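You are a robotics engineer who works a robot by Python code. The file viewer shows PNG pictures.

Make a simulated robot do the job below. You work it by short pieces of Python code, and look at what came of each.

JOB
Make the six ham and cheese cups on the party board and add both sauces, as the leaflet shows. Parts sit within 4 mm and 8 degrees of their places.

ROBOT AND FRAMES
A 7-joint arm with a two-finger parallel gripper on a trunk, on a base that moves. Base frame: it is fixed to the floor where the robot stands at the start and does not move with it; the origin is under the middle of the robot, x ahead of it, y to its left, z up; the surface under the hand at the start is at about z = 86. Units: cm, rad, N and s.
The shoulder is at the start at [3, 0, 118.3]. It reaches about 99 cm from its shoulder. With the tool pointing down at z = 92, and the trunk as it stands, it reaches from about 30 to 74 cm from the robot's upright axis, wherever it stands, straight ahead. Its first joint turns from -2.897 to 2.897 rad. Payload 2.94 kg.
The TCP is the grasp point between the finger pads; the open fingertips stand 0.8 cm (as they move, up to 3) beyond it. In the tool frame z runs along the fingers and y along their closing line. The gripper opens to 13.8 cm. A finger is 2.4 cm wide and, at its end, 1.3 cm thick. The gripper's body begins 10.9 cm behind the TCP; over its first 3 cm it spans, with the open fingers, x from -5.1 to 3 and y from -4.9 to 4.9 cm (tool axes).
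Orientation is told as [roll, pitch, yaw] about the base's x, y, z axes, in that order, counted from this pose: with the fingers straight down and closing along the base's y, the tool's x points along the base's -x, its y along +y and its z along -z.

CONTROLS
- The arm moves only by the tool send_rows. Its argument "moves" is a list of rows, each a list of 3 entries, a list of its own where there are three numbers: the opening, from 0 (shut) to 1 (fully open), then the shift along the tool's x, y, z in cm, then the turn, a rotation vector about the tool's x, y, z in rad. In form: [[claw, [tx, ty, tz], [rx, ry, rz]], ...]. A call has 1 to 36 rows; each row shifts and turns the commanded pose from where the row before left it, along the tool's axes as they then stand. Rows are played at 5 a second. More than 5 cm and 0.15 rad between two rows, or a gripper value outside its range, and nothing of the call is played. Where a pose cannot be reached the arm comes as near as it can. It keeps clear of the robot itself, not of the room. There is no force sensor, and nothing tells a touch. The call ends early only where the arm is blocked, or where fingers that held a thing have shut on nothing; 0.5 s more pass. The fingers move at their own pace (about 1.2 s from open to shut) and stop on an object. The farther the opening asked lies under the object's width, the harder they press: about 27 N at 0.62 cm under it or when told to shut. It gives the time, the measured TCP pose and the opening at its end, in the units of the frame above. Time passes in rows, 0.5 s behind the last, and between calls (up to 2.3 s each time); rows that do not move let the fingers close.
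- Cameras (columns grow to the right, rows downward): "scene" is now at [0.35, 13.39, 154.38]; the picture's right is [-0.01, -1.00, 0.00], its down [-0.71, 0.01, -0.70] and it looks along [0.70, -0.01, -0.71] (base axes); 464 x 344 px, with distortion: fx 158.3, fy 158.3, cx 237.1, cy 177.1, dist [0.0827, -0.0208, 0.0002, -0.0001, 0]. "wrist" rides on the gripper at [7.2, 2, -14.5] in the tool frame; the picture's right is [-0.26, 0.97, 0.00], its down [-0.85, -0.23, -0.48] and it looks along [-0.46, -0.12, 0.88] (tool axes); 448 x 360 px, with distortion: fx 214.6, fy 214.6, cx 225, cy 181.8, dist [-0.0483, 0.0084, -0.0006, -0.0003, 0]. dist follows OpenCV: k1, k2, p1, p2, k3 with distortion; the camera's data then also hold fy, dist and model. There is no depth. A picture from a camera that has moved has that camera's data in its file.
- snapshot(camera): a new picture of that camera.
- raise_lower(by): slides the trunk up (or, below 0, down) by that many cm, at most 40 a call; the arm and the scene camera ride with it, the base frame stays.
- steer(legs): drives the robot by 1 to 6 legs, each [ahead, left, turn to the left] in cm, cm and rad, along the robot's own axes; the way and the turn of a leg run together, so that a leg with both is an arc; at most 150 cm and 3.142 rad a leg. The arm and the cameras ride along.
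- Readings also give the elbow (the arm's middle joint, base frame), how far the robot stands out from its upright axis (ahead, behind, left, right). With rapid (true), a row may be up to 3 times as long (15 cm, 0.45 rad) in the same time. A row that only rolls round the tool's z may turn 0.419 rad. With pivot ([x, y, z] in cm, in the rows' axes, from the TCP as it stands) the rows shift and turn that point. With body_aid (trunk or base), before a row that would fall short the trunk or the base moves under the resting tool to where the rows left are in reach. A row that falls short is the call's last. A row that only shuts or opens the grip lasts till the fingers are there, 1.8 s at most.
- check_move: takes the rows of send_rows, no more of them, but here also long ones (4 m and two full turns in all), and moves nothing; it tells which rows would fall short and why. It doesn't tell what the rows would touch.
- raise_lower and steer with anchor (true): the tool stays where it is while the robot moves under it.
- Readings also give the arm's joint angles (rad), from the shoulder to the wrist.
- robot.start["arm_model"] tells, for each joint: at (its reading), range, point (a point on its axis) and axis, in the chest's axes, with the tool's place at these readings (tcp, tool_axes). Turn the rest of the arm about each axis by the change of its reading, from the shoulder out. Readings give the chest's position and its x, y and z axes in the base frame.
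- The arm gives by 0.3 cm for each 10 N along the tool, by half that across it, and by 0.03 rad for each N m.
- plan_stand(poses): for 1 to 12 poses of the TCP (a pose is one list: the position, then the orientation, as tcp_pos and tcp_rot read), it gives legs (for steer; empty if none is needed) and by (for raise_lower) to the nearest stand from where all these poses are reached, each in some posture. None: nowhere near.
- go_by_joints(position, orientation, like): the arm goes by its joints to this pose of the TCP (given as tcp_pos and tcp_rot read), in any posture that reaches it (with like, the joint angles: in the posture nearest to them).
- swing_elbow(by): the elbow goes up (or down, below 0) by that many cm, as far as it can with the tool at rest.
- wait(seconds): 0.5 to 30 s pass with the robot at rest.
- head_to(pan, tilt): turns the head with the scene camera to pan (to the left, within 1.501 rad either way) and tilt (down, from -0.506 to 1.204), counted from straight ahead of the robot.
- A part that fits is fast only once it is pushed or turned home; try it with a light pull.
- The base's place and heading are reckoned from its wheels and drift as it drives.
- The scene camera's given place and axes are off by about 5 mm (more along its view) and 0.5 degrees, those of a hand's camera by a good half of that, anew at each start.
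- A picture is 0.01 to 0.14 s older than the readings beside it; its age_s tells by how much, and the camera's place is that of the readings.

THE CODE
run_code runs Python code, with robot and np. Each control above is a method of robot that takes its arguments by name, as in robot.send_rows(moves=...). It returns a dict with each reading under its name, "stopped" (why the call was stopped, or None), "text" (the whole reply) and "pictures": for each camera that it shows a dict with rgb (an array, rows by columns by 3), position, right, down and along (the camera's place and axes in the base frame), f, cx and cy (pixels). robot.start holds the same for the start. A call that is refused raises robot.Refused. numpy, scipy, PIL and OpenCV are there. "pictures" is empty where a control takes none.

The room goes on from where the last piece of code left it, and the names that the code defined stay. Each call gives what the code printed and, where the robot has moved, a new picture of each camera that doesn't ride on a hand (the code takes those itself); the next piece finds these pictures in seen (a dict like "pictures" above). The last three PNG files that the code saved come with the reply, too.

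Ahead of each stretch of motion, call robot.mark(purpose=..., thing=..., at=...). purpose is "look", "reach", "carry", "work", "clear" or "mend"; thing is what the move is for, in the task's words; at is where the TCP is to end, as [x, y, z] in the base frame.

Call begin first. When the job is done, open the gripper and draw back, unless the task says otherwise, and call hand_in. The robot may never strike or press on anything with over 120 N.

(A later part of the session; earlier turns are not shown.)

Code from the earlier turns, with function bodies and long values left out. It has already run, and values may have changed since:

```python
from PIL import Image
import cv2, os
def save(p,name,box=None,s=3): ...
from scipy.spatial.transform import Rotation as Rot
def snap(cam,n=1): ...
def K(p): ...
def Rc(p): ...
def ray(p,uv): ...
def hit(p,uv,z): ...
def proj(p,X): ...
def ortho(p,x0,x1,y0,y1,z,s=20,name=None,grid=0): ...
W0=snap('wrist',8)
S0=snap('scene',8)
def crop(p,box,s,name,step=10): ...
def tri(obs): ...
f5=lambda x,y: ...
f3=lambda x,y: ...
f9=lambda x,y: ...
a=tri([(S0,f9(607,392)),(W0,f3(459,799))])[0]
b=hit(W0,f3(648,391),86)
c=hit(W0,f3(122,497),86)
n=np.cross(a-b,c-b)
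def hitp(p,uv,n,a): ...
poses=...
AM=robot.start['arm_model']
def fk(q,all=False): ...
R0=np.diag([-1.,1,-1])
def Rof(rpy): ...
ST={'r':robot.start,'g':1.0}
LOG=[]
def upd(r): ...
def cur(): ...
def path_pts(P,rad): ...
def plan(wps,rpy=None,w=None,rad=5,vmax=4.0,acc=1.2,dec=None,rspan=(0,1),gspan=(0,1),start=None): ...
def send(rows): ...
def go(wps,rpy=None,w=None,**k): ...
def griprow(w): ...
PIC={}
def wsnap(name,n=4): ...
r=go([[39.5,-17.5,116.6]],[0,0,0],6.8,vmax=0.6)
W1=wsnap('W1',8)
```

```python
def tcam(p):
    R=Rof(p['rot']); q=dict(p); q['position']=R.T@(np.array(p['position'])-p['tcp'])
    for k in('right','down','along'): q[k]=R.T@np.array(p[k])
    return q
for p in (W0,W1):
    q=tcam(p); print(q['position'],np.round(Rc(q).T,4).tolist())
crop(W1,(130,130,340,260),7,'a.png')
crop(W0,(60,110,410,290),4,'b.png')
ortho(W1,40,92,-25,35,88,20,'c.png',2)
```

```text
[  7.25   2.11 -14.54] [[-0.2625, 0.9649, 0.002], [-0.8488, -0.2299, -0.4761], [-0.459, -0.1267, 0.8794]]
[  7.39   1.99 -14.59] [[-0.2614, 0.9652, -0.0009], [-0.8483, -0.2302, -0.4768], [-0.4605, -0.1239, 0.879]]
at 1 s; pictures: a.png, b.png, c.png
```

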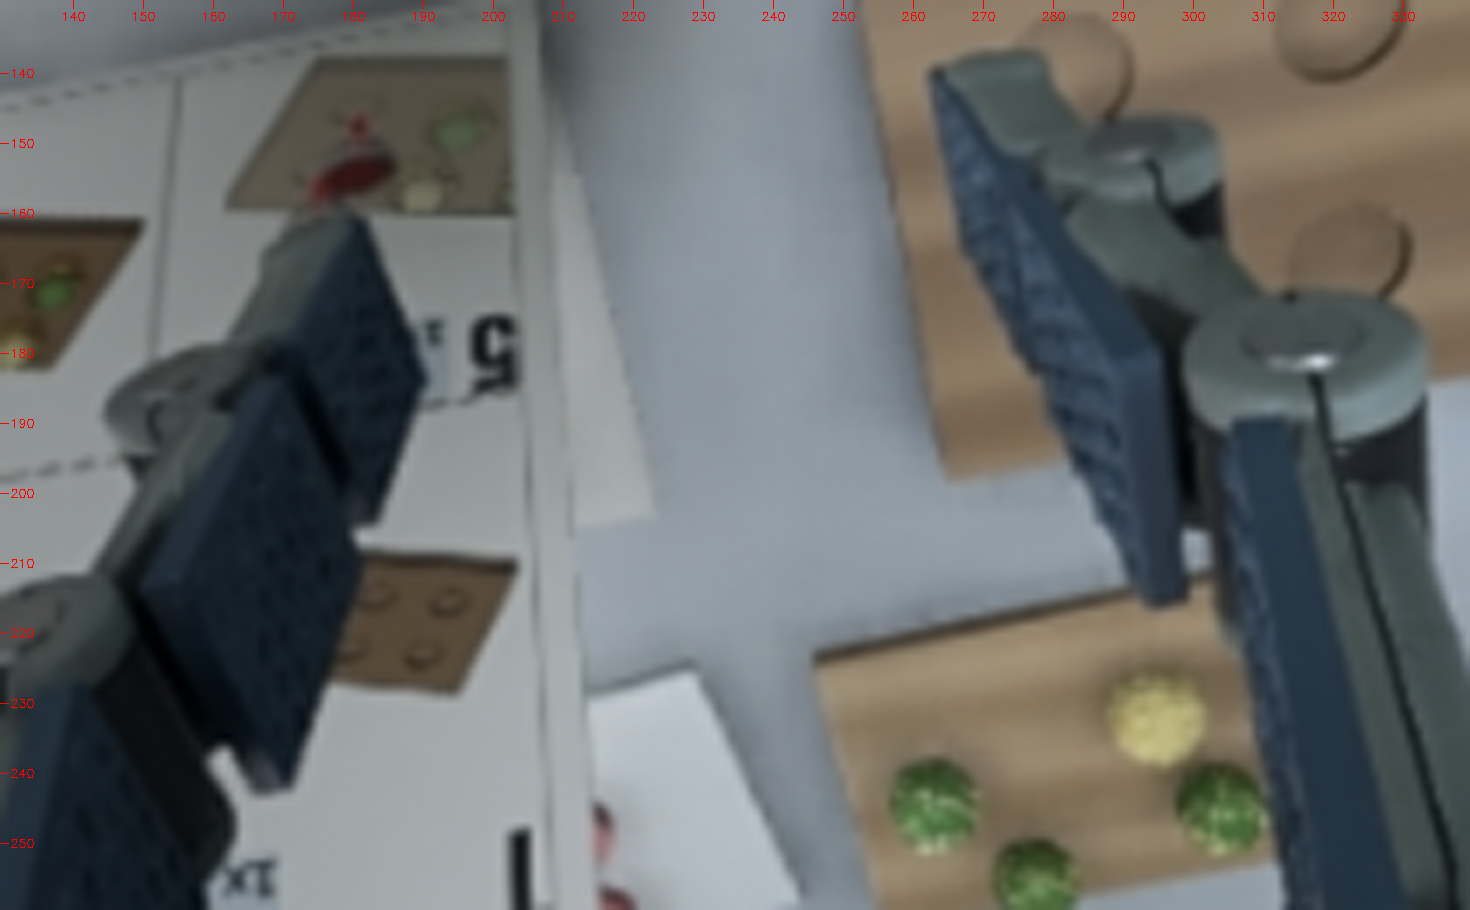

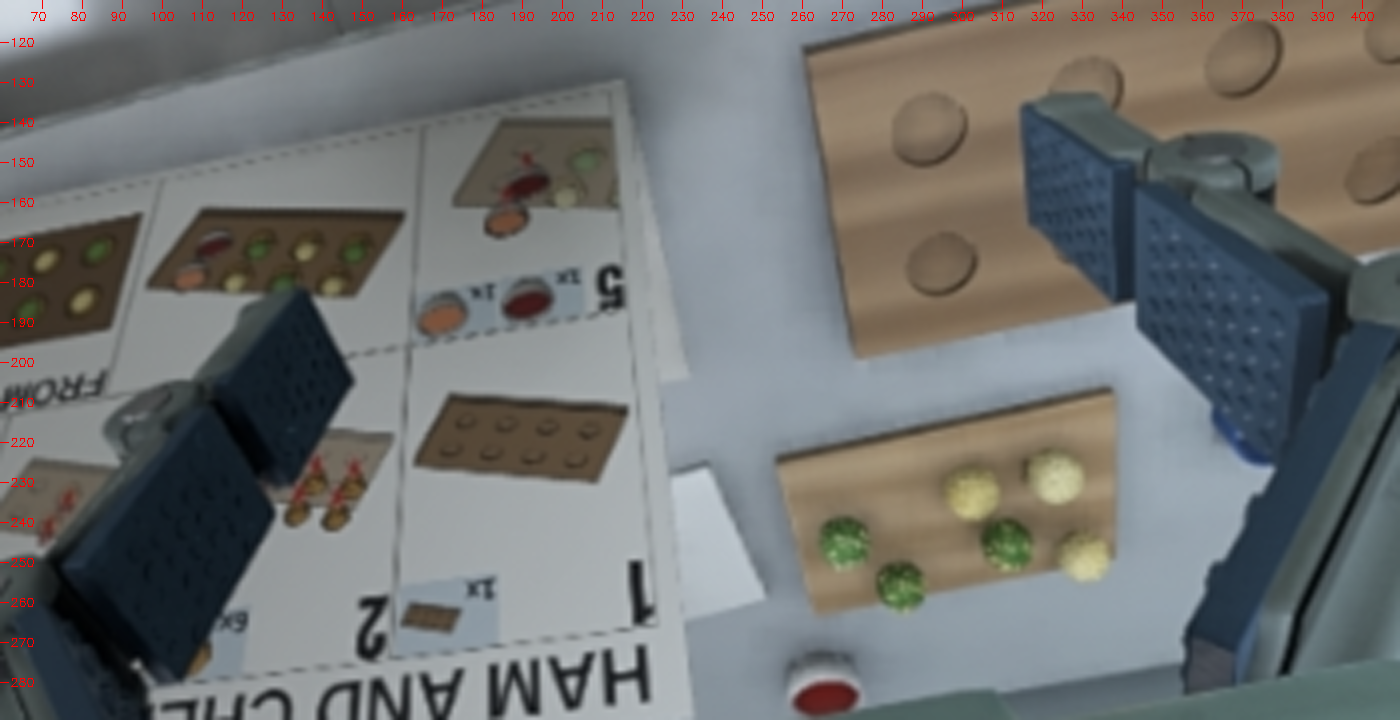

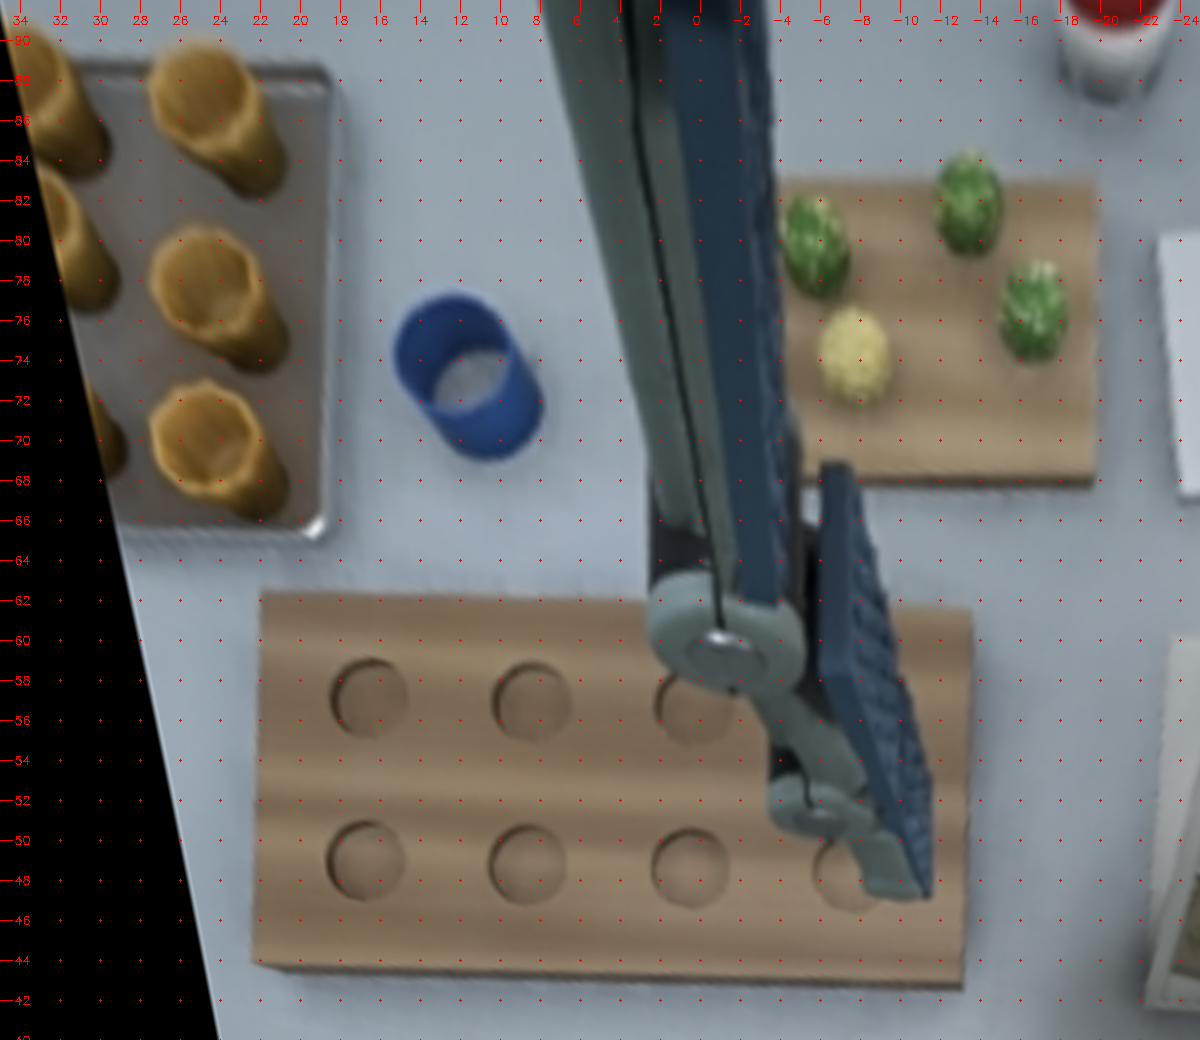

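```python
def cp(box,s): return lambda x,y:np.array((box[0]+(x+.5)/s-.5,box[1]+(y+.5)/s-.5))
fa=cp((130,130),7); fb=cp((60,110),4)
ey=np.array([0,1.,0])
for p,f,L in [(W1,fa,[(-1,(357,215)),(-1,(427,378)),(-1,(298,348)),(-1,(378,522)),(-1,(281,374)),(-1,(364,555)),(-1,(178,585)),(-1,(291,789)),(1,(930,72)),(1,(962,250)),(1,(1113,355)),(1,(1148,604))]),(W0,fb,[(-1,(305,288)),(-1,(355,380)),(-1,(229,378)),(-1,(290,485)),(1,(1021,106)),(1,(1029,222)),(1,(1114,166)),(1,(1117,301)),(1,(1136,190)),(1,(1138,325)),(1,(1300,303))])]:
    q=tcam(p)
    for sg,uv in L: print(sg,uv,hitp(q,f(*uv),ey,ey*sg*p['w']/2))
fo=lambda x,y:np.array([92-y/20,35-x/20,88])
S1=snap('scene',8)
for n,a,b in [('c1',(404,213),(205,437)),('c2',(408,175),(206,281)),('c3',(411,131),(204,96))]:
    print(n,*tri([(S0,f5(*a)),(W1,proj(W1,fo(*b)))]))
ortho(S1,60,92,10,45,89.3,25,'c.png',2)
```

```text
-1 (357, 215) [ 1.64 -3.41  2.05]
-1 (427, 378) [-0.79 -3.41  2.25]
-1 (298, 348) [ 1.6  -3.41 -1.3 ]
-1 (378, 522) [-0.65 -3.41 -1.2 ]
-1 (281, 374) [ 1.66 -3.41 -1.95]
-1 (364, 555) [-0.57 -3.41 -1.91]
-1 (178, 585) [ 1.71 -3.41 -5.38]
-1 (291, 789) [-0.53 -3.41 -5.31]
1 (930, 72) [2.04 3.41 0.72]
1 (962, 250) [-0.22  3.41  1.03]
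1 (1113, 355) [ 2.82  3.41 -7.  ]
1 (1148, 604) [ 0.95  3.41 -6.98]
-1 (305, 288) [ 1.33 -6.91  0.4 ]
-1 (355, 380) [-0.99 -6.91  0.44]
-1 (229, 378) [ 1.44 -6.91 -2.93]
-1 (290, 485) [-0.84 -6.91 -3.04]
1 (1021, 106) [ 1.64  6.9  -0.32]
1 (1029, 222) [-0.61  6.9  -0.27]
1 (1114, 166) [ 1.85  6.9  -3.77]
1 (1117, 301) [-0.3   6.9  -3.78]
1 (1136, 190) [ 1.75  6.9  -4.39]
1 (1138, 325) [-0.32  6.9  -4.42]
1 (1300, 303) [ 1.92  6.9  -7.64]
c1 [67.82 22.36 90.46] [array([-0.03, -0.21]), array([-0.33, -0.48])]
c2 [75.07 22.32 90.3 ] [array([-0.05, -0.49]), array([-0.69, -1.17])]
c3 [83.75 22.4  90.36] [array([-0.02, -0.42]), array([-0.52, -1.03])]
at 1 s; pictures: c.png
```

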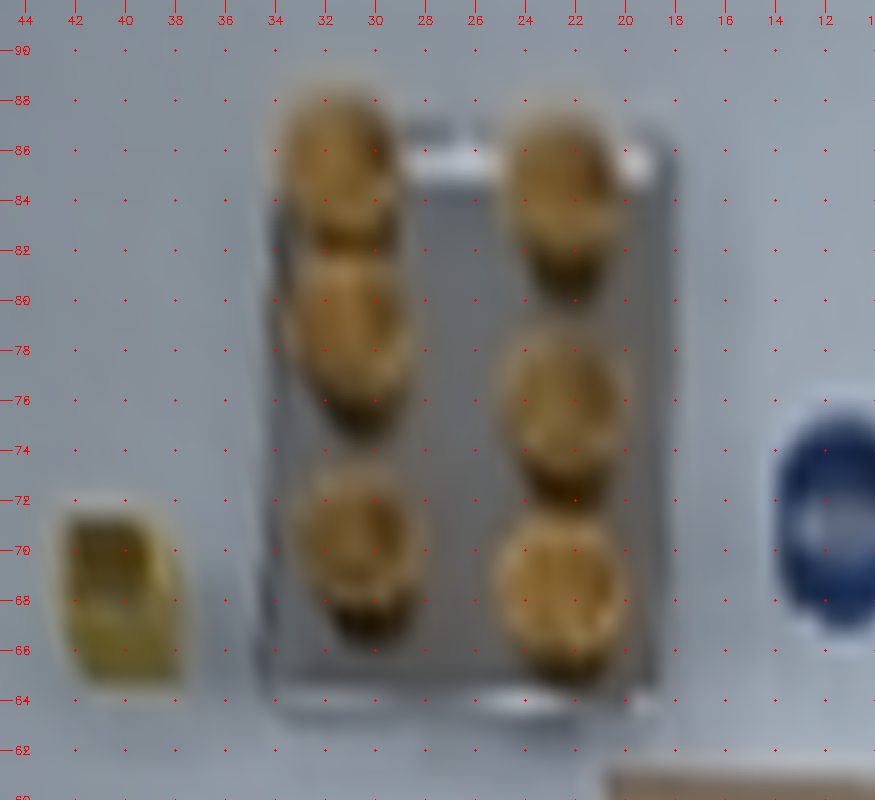

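```python
robot.mark(purpose='reach',thing='pastry cup',at=[67.8,22.4,91.5])
r=upd(robot.steer(legs=[[16,14,0]]))
print(r['text'])
W2=wsnap('W2',8); S2=snap('scene',8)
save(W2['rgb'][::-1,::-1],'a.png',None,3)
ortho(S2,30,100,-50,70,86,12,'c.png',5)
```

```text
t 3.1 pos [55.49, -3.31, 116.72] rot [-0.004, 0.004, 0.0] w 6.82 stopped None
t: 3.1
tcp_pos: [55.49, -3.31, 116.72]
tcp_rot: [-0.004, 0.004, 0.0]
gripper_width: 6.82
joint angles: [0.061, 0.099, -0.412, 1.864, 0.04, 1.187, -0.485]
elbow: [25.32, 12.11, 153.79]
trunk travel left (down, up): [-40.3, 5.1]
robot x, y, heading: [16.1, 14.17, -0.001]
stands out: [44.7, 28.3, 28.3, 28.3]
chest position: [15.9, 14.26, 118.25]
chest axes: [[1.0, -0.0001, -0.0009], [0.0001, 1.0, -0.0012], [0.0009, 0.0012, 1.0]]
head pan, tilt: [-0.012, 0.792]
at 3 s; pictures: scene, a.png, c.png
```

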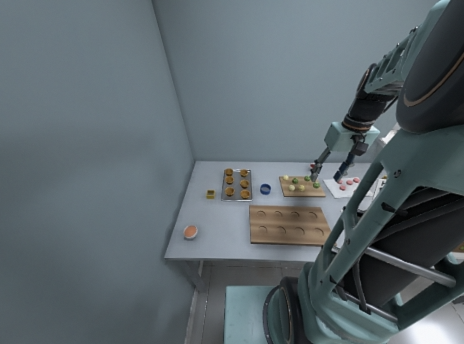

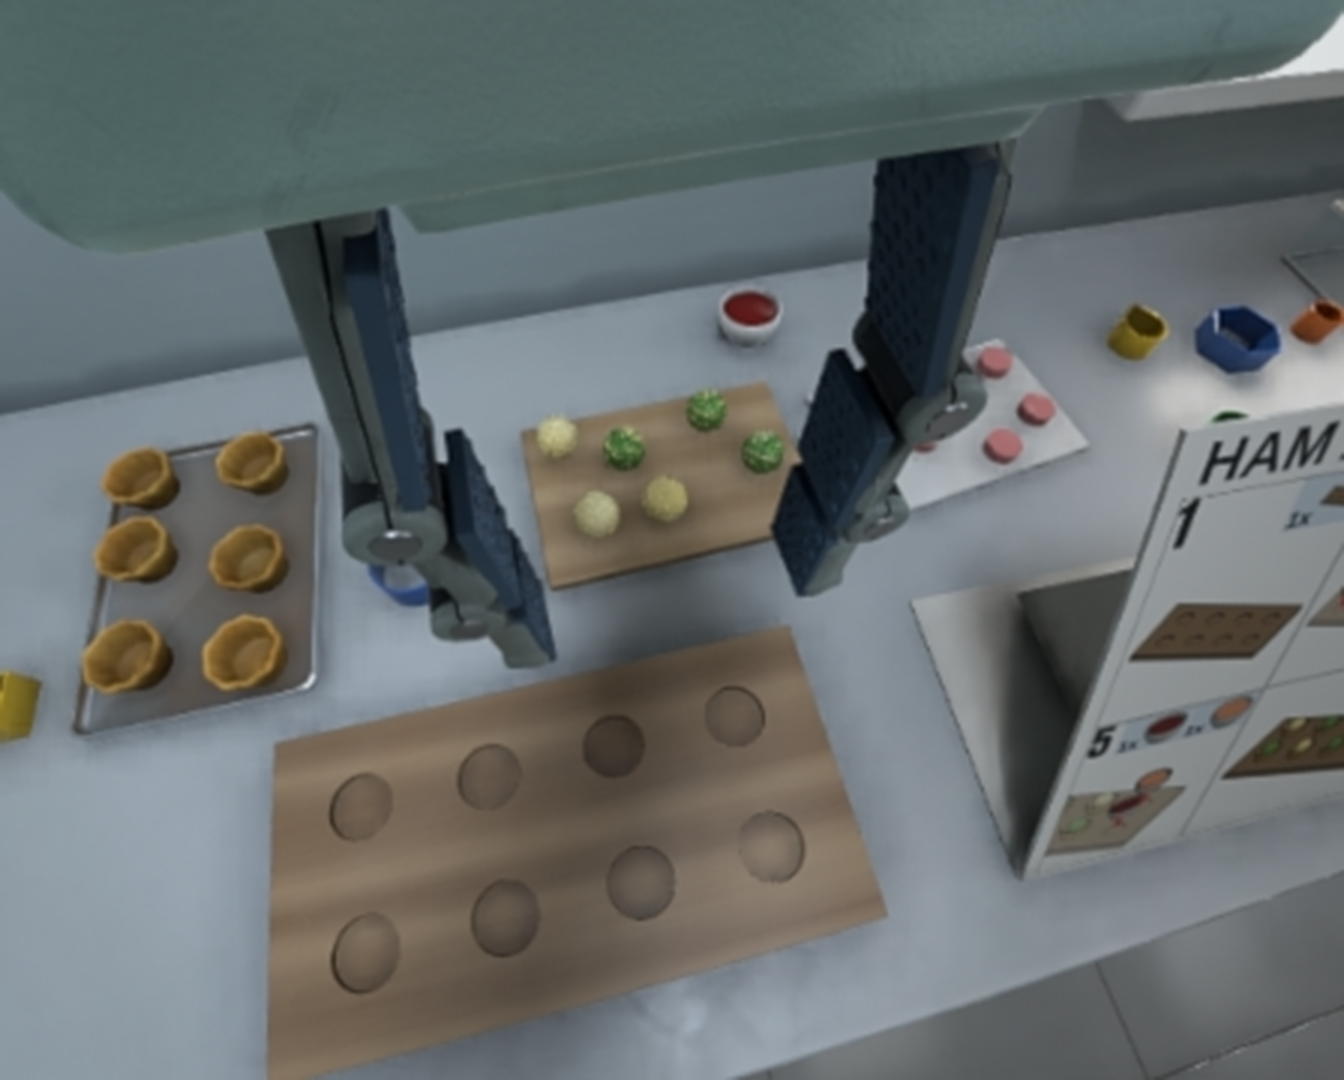

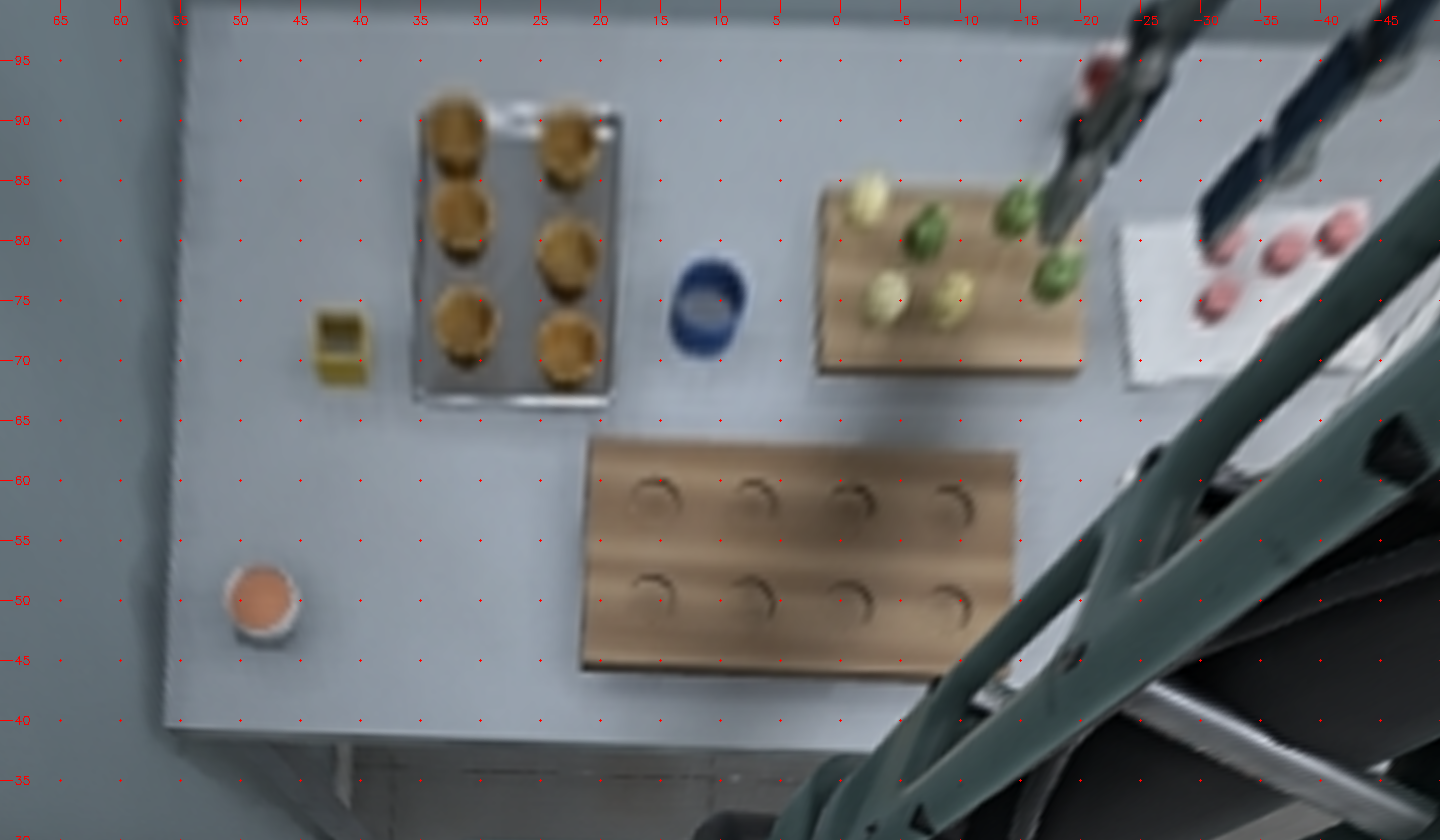

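```python
ST['cmd']=(np.array([55.53,-3.27,116.68]),Rof([-0.001,0.001,0]))
def cur(): return ST['cmd']
def send(rows):
    for i in range(0,len(rows),36):
        rr=rows[i:i+36]
        r=robot.send_rows(moves=rr); ST['g']=rr[-1][0]
        p,R=ST['cmd']
        for g,d,dr in rr:
            p=p+R@np.array(d,float); R=R@Rot.from_rotvec(dr).as_matrix()
        ST['cmd']=(p,R); upd(r)
        T,RT=fk(r['joint angles'])
        print('   meas-cmd',np.array(r['tcp_pos'])-p,1000*Rot.from_matrix(Rof(r['tcp_rot'])@R.T).as_rotvec(),'| cmd-fk',p-T,1000*Rot.from_matrix(RT@R.T).as_rotvec(),'chest',r['chest position'])
        LOG.append((p,R,r))
        if r['stopped']: raise RuntimeError(r['stopped'])
    return r
def wsnap(name,n=4):
    p=snap('wrist',n); p['tcp']=np.array(ST['r']['tcp_pos']); p['rot']=np.array(ST['r']['tcp_rot']); p['w']=ST['r']['gripper_width']; p['cmd']=ST['cmd']; p['r']=ST['r']; PIC[name]=p; return p
W2['cmd']=ST['cmd'];W2['r']=ST['r']
robot.mark(purpose='reach',thing='pastry cup',at=[67.8,22.4,91.5])
go([[60.5,12,104]],[0,0,0],6.8)
W3=wsnap('W3',8)
save(W3['rgb'][::-1,::-1],'a.png',None,3)
ortho(W2,40,66,-16,24,88,30,'b.png',2)
ortho(W3,40,66,-16,24,88,30,'c.png',2)
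```

```text
t 5.4 pos [60.38, 11.74, 104.17] rot [-0.002, 0.003, 0.0] w 6.82 stopped None
   meas-cmd [-0.12 -0.26  0.17] [-2.  3.  0.] | cmd-fk [ 16.07  14.37 118.27] [-2.43  0.89 -0.36] chest [15.88, 14.16, 118.33]
at 5 s; pictures: scene, a.png, b.png, c.png
```

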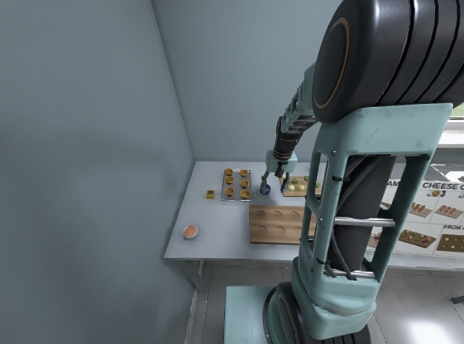

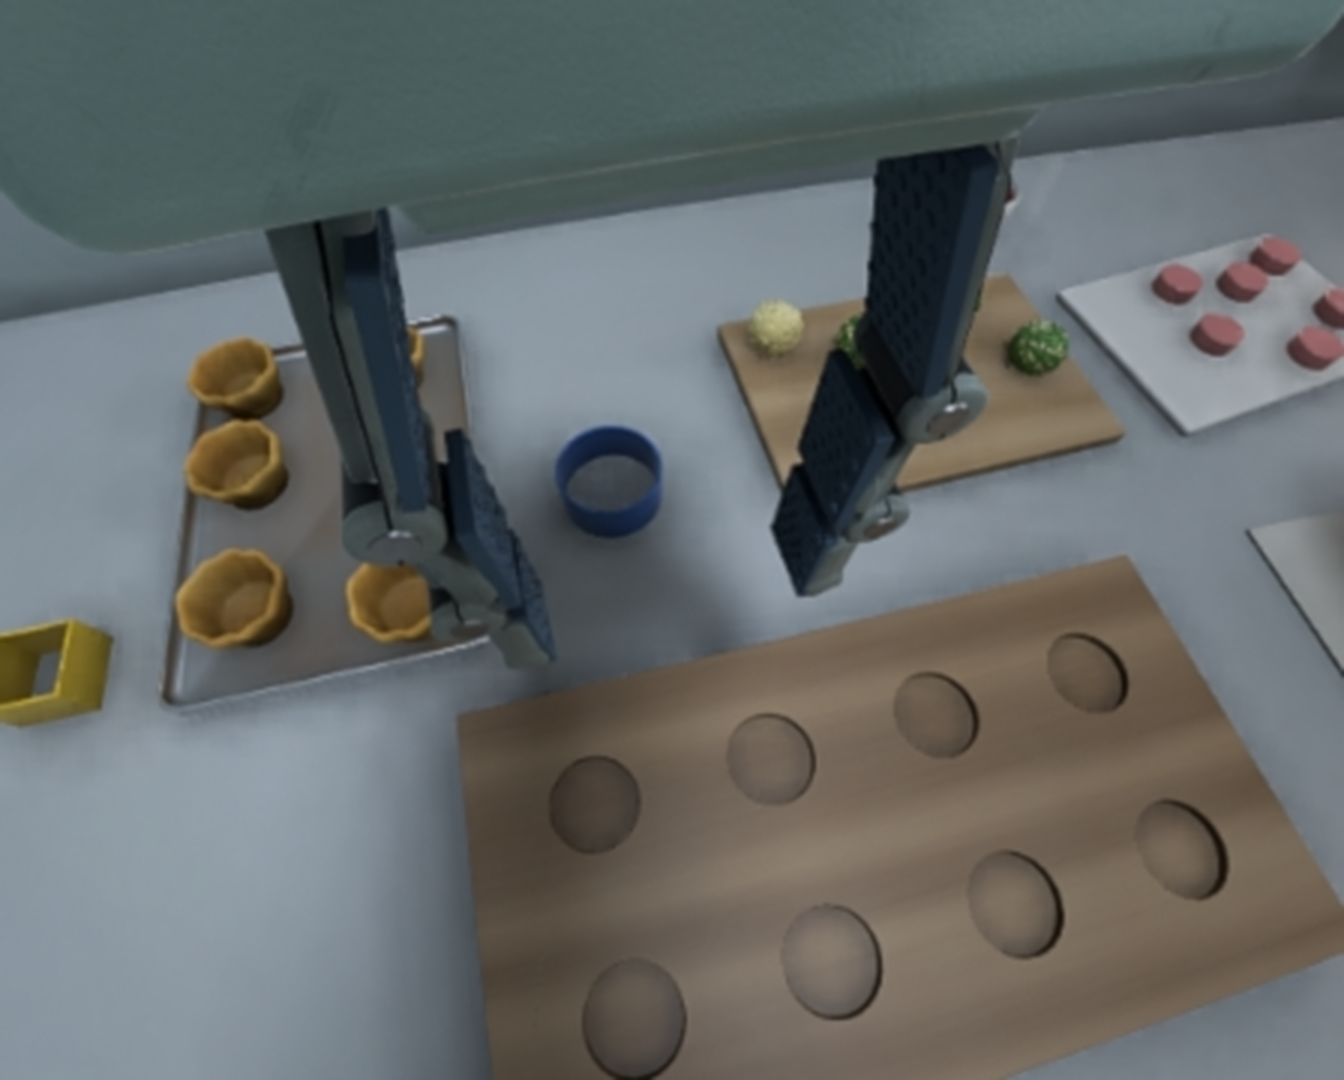

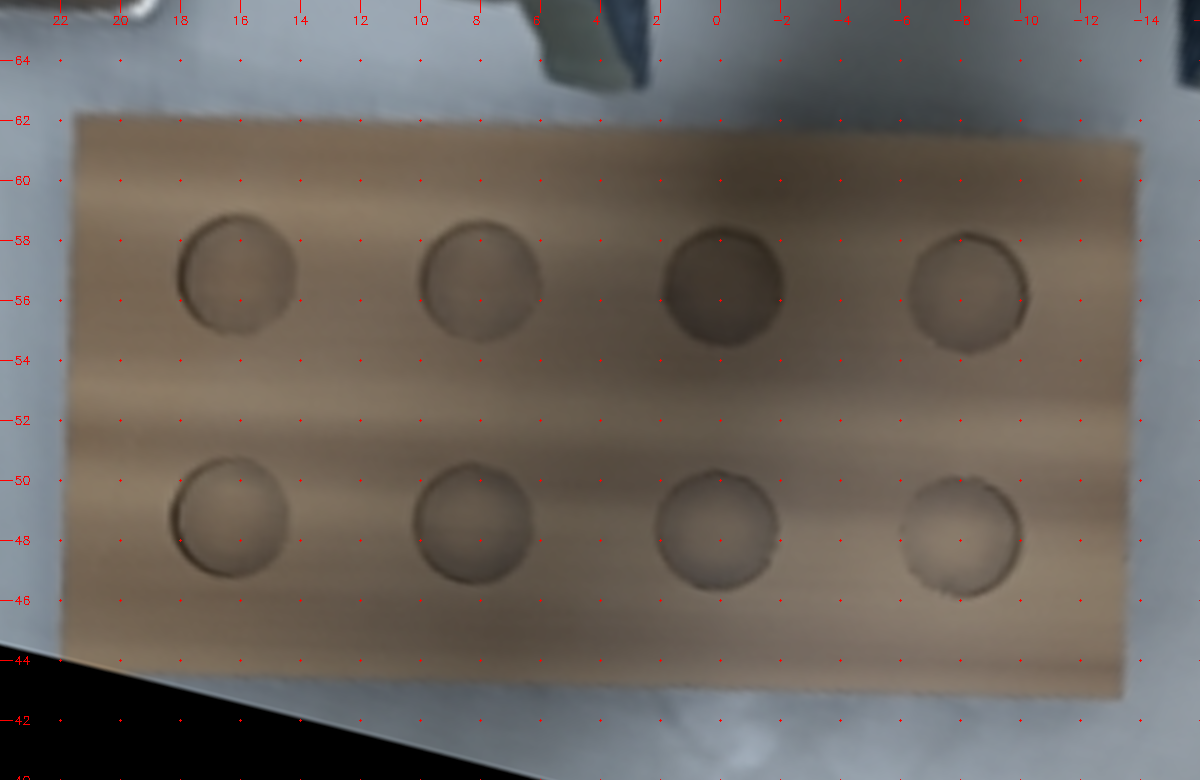

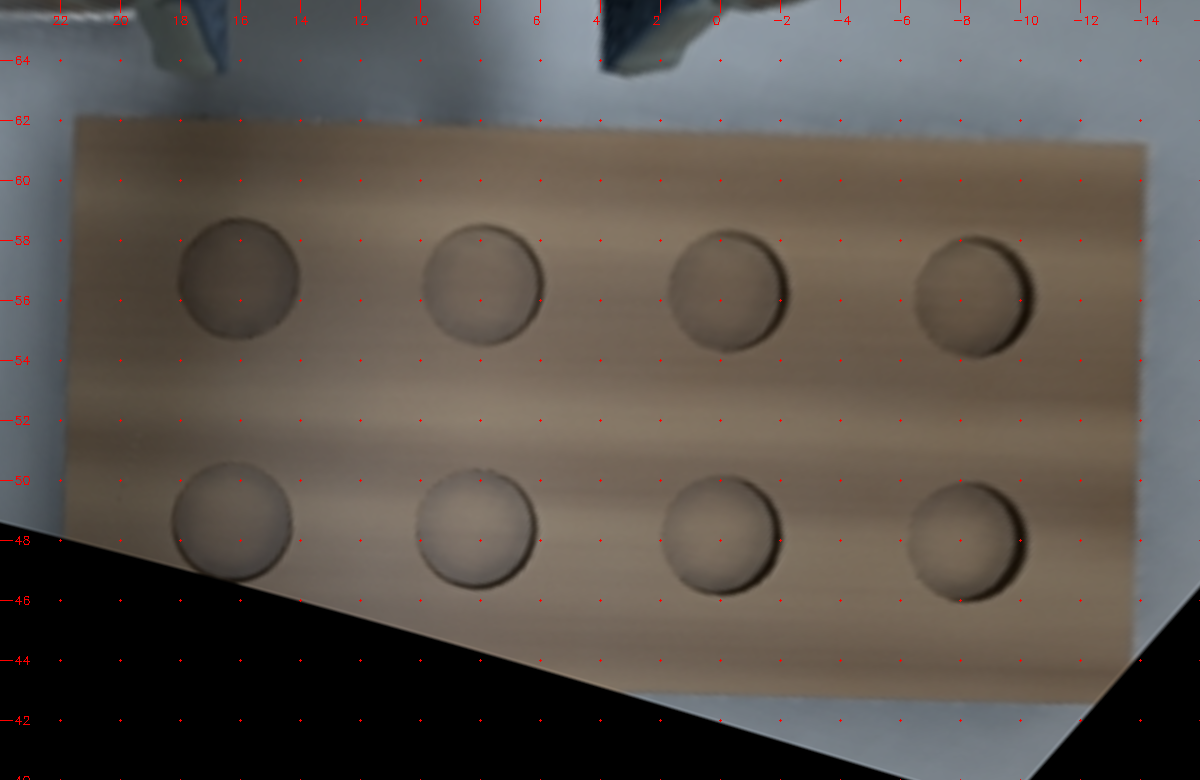

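```python
go([[68.1,22.3,96.5]],[0,0,0],6.4)
W4=wsnap('W4',8)
save(W4['rgb'][::-1,::-1],'a.png',None,3)
ortho(W4,62,90,16,36,90.3,35,'b.png',2)
ortho(W2,62,90,16,36,90.3,35,'c.png',2)
```

```text
t 7.3 pos [68.01, 22.13, 96.49] rot [-0.002, 0.003, 0.0] w 6.52 stopped None
   meas-cmd [-0.09 -0.17 -0.01] [-2.  3.  0.] | cmd-fk [ 15.95  14.24 118.28] [-1.85 -1.66 -0.86] chest [15.87, 14.16, 118.33]
at 7 s; pictures: scene, a.png, b.png, c.png
```

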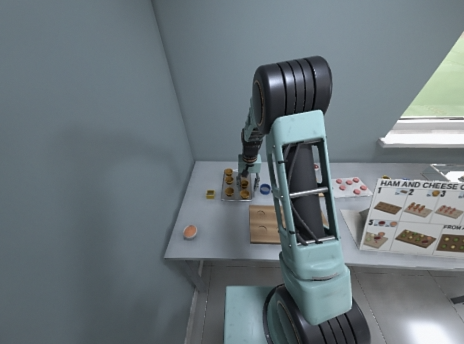

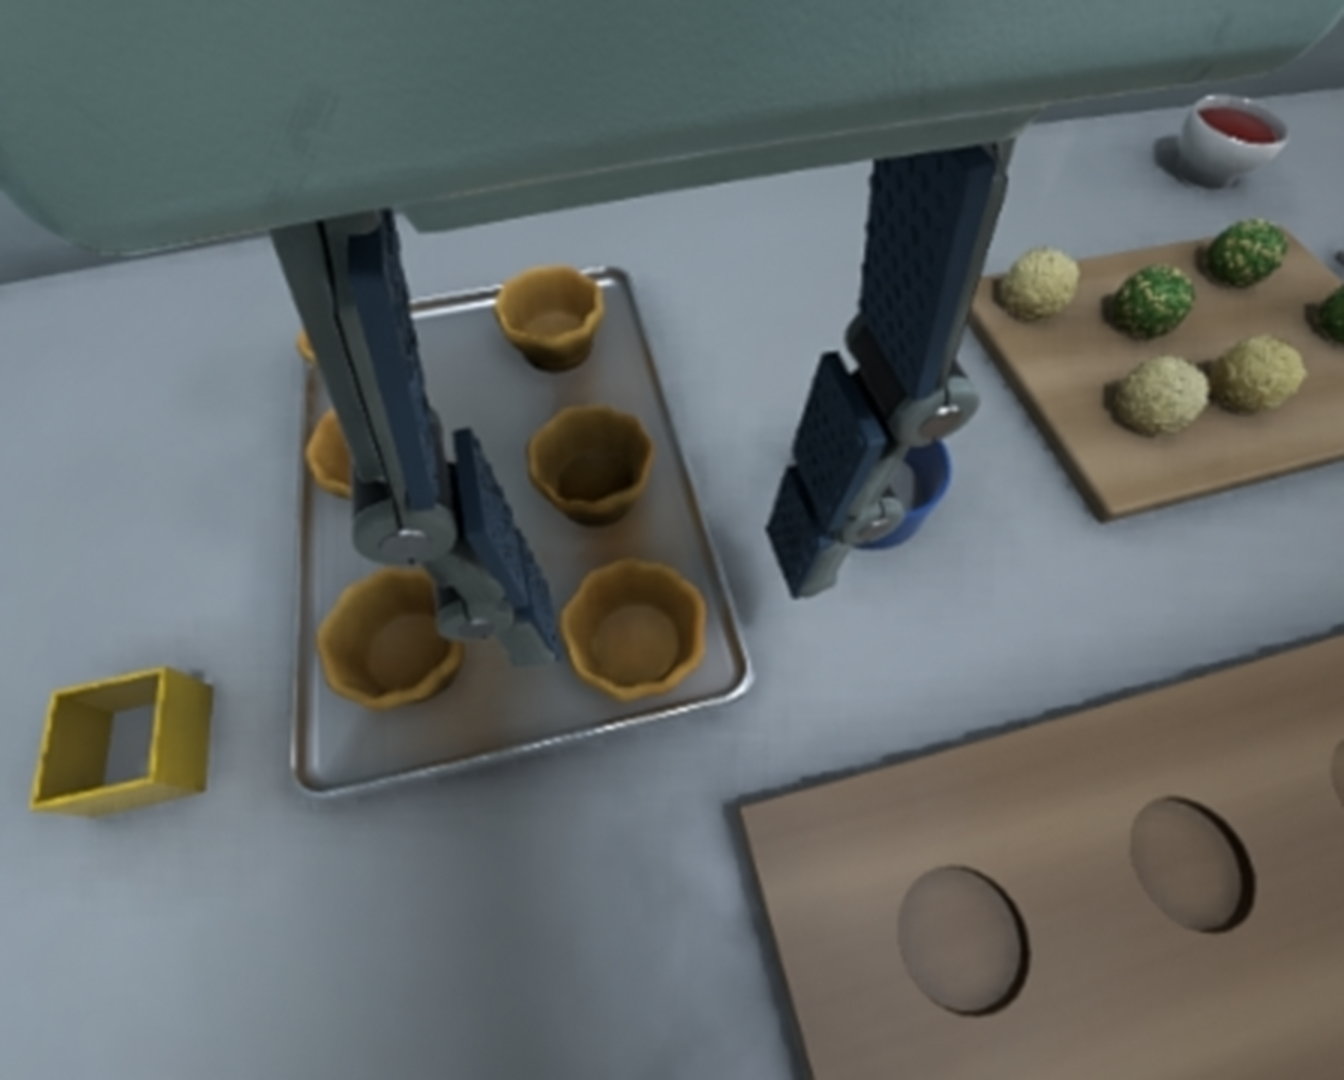

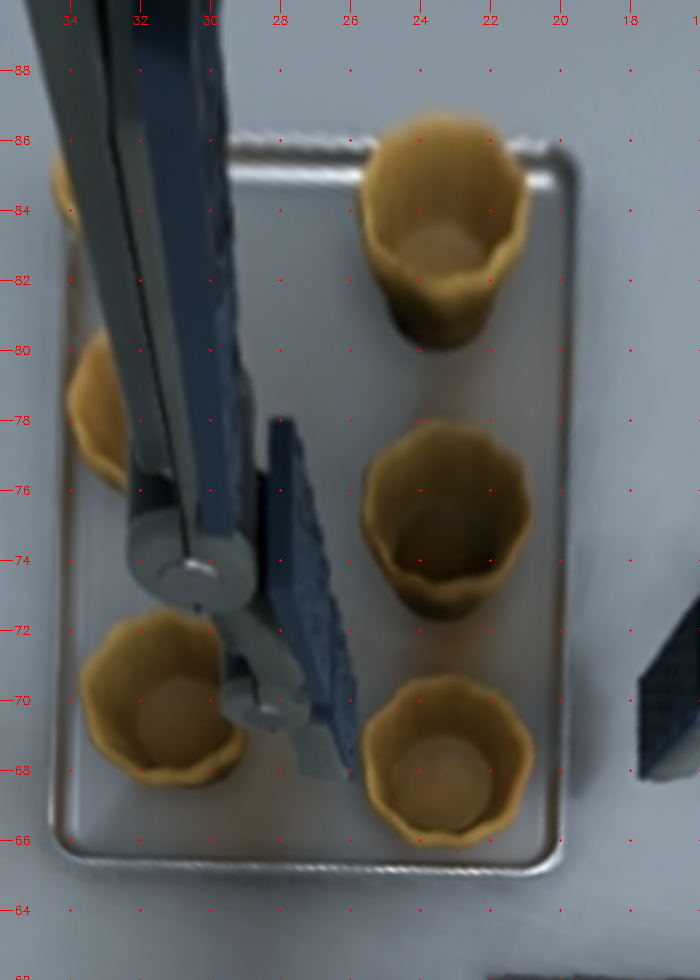

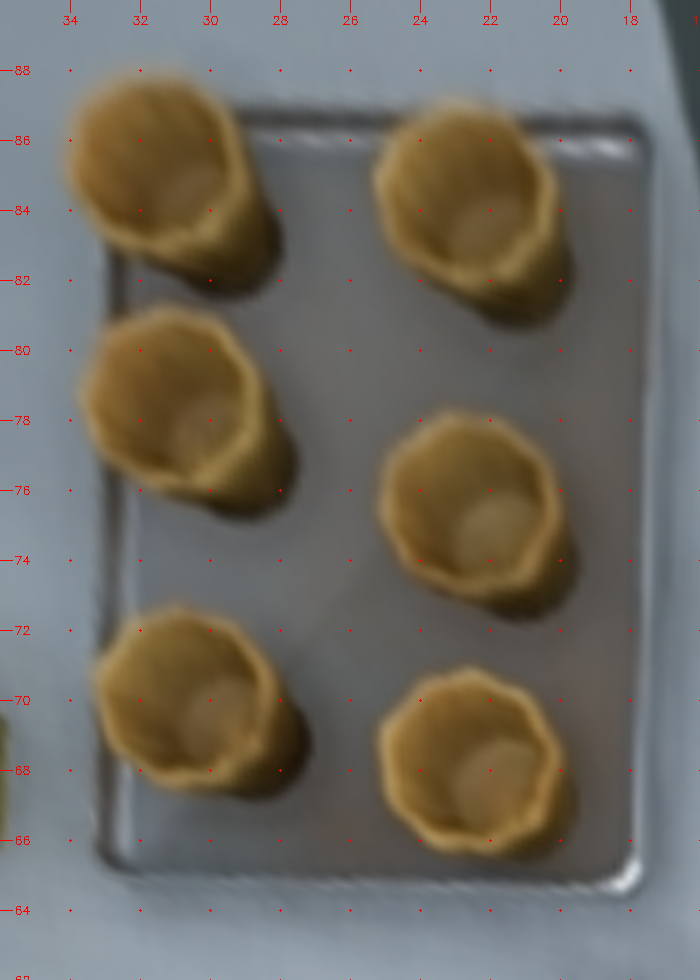

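```python
def bright(p,g=0.55):
    q=dict(p); q['rgb']=(255*(p['rgb']/255.)**g).astype(np.uint8); return q
a=crop(bright(W0),(70,175,160,285),9,None); b=crop(bright(W0),(305,125,395,235),9,None)
Image.fromarray(np.hstack([a,b])).save('a.png')
a=crop(bright(W2),(140,150,200,250),10,None); b=crop(bright(W2),(250,125,310,225),10,None)
Image.fromarray(np.hstack([a,b])).save('b.png')
from scipy.ndimage import map_coordinates, gaussian_filter1d
from scipy.optimize import least_squares
def samp(p,X,ch):
    uv=proj(p,X.reshape(-1,3)); 
    return map_coordinates(ch,[uv[:,1],uv[:,0]],order=3,cval=np.nan).reshape(X.shape[:-1])
def fitcirc(p,c,z,r,ch,sign=1,dr=0.3,fixr=False,it=2,ang=None,thr=0):
    c=np.array(c[:2],float)
    th=np.linspace(0,2*np.pi,90,endpoint=False) if ang is None else ang
    for _ in range(it):
        rs=np.arange(r-dr-.1,r+dr+.1,0.01)
        X=np.stack([c[0]+np.outer(np.cos(th),rs),c[1]+np.outer(np.sin(th),rs),np.full((len(th),len(rs)),z)],-1)
        I=samp(p,X,ch); ok=~np.isnan(I).any(1)
        if ok.sum()<len(th)*.6: return None
        G=sign*gaussian_filter1d(np.nan_to_num(I),2,axis=1,order=1)[:,10:-10]
        k=G.argmax(1); ok&=(k>0)&(k<G.shape[1]-1)&(G.max(1)>thr)
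        E=X[np.arange(len(th)),k+10][ok,:2]
        s=least_squares(lambda v:np.r_[np.linalg.norm(E-v[:2],axis=1)-(r if fixr else v[2])],[*c,r],loss='cauchy',f_scale=0.06)
        c=s.x[:2]; r=r if fixr else s.x[2]
    return np.r_[c,z],r,np.median(np.abs(s.fun)),ok.sum(),E
gray=lambda p:np.log(p['rgb'].astype(float).mean(2)+5)
H0={(i,j):np.array([48.7+8.1*i-0.2*j,16.3-8.12*j-0.2*i]) for i in(0,1) for j in range(4)}
OBS=[]
for n,ks in [('W0',[(0,0),(0,1),(0,3),(1,0),(1,3)]),('W1',[(0,0),(0,1),(0,2),(1,0),(1,1)]),('W2',H0),('W3',H0),('W4',[(1,0),(1,1)])]:
    p=PIC[n]
    for k in ks:
        f=fitcirc(p,H0[k]+(.25 if n in('W0','W1') else -0.05),88,2.0,gray(p),1,0.4,it=3)
        print(n,k,f[0],'%.3f %.3f %d'%f[1:4]); OBS.append((n,k,proj(p,f[0])))
```

```text
W0 (0, 0) [48.99 16.54 88.  ] 1.978 0.020 90
W0 (0, 1) [48.78  8.48 88.  ] 1.987 0.020 90
W0 (0, 3) [48.39 -7.7  88.  ] 2.017 0.039 90
W0 (1, 0) [57.06 16.32 88.  ] 1.973 0.039 90
W0 (1, 3) [56.49 -7.95 88.  ] 2.008 0.020 90
W1 (0, 0) [48.98 16.72 88.  ] 1.996 0.020 90
W1 (0, 1) [48.77  8.62 88.  ] 2.004 0.029 90
W1 (0, 2) [48.59  0.48 88.  ] 2.007 0.020 90
W1 (1, 0) [57.08 16.53 88.  ] 1.978 0.038 90
W1 (1, 1) [56.88  8.41 88.  ] 1.997 0.030 90
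W2 (0, 0) [48.75 16.32 88.  ] 1.999 0.015 90
W2 (0, 1) [48.54  8.23 88.  ] 2.020 0.010 90
W2 (0, 2) [48.32  0.11 88.  ] 2.038 0.020 90
W2 (0, 3) [48.12 -8.01 88.  ] 2.044 0.020 90
W2 (1, 0) [56.84 16.11 88.  ] 2.005 0.010 90
W2 (1, 1) [56.62  8.   88.  ] 2.024 0.019 90
W2 (1, 2) [56.45 -0.11 88.  ] 1.991 0.020 90
W2 (1, 3) [56.23 -8.26 88.  ] 2.010 0.020 90
W3 (0, 0) [48.6  16.28 88.  ] 2.023 0.010 70
W3 (0, 1) [48.39  8.15 88.  ] 2.030 0.010 90
W3 (0, 2) [48.17 -0.01 88.  ] 2.002 0.010 90
W3 (0, 3) [47.95 -8.18 88.  ] 1.987 0.011 90
W3 (1, 0) [56.71 16.06 88.  ] 2.026 0.010 90
W3 (1, 1) [56.51  7.92 88.  ] 2.032 0.011 90
W3 (1, 2) [56.3  -0.25 88.  ] 2.008 0.019 90
W3 (1, 3) [56.1  -8.42 88.  ] 1.986 0.020 90
W4 (1, 0) [56.56 15.91 88.  ] 2.015 0.010 90
W4 (1, 1) [56.32  7.67 88.  ] 2.000 0.010 90
at 7 s; pictures: a.png, b.png
```

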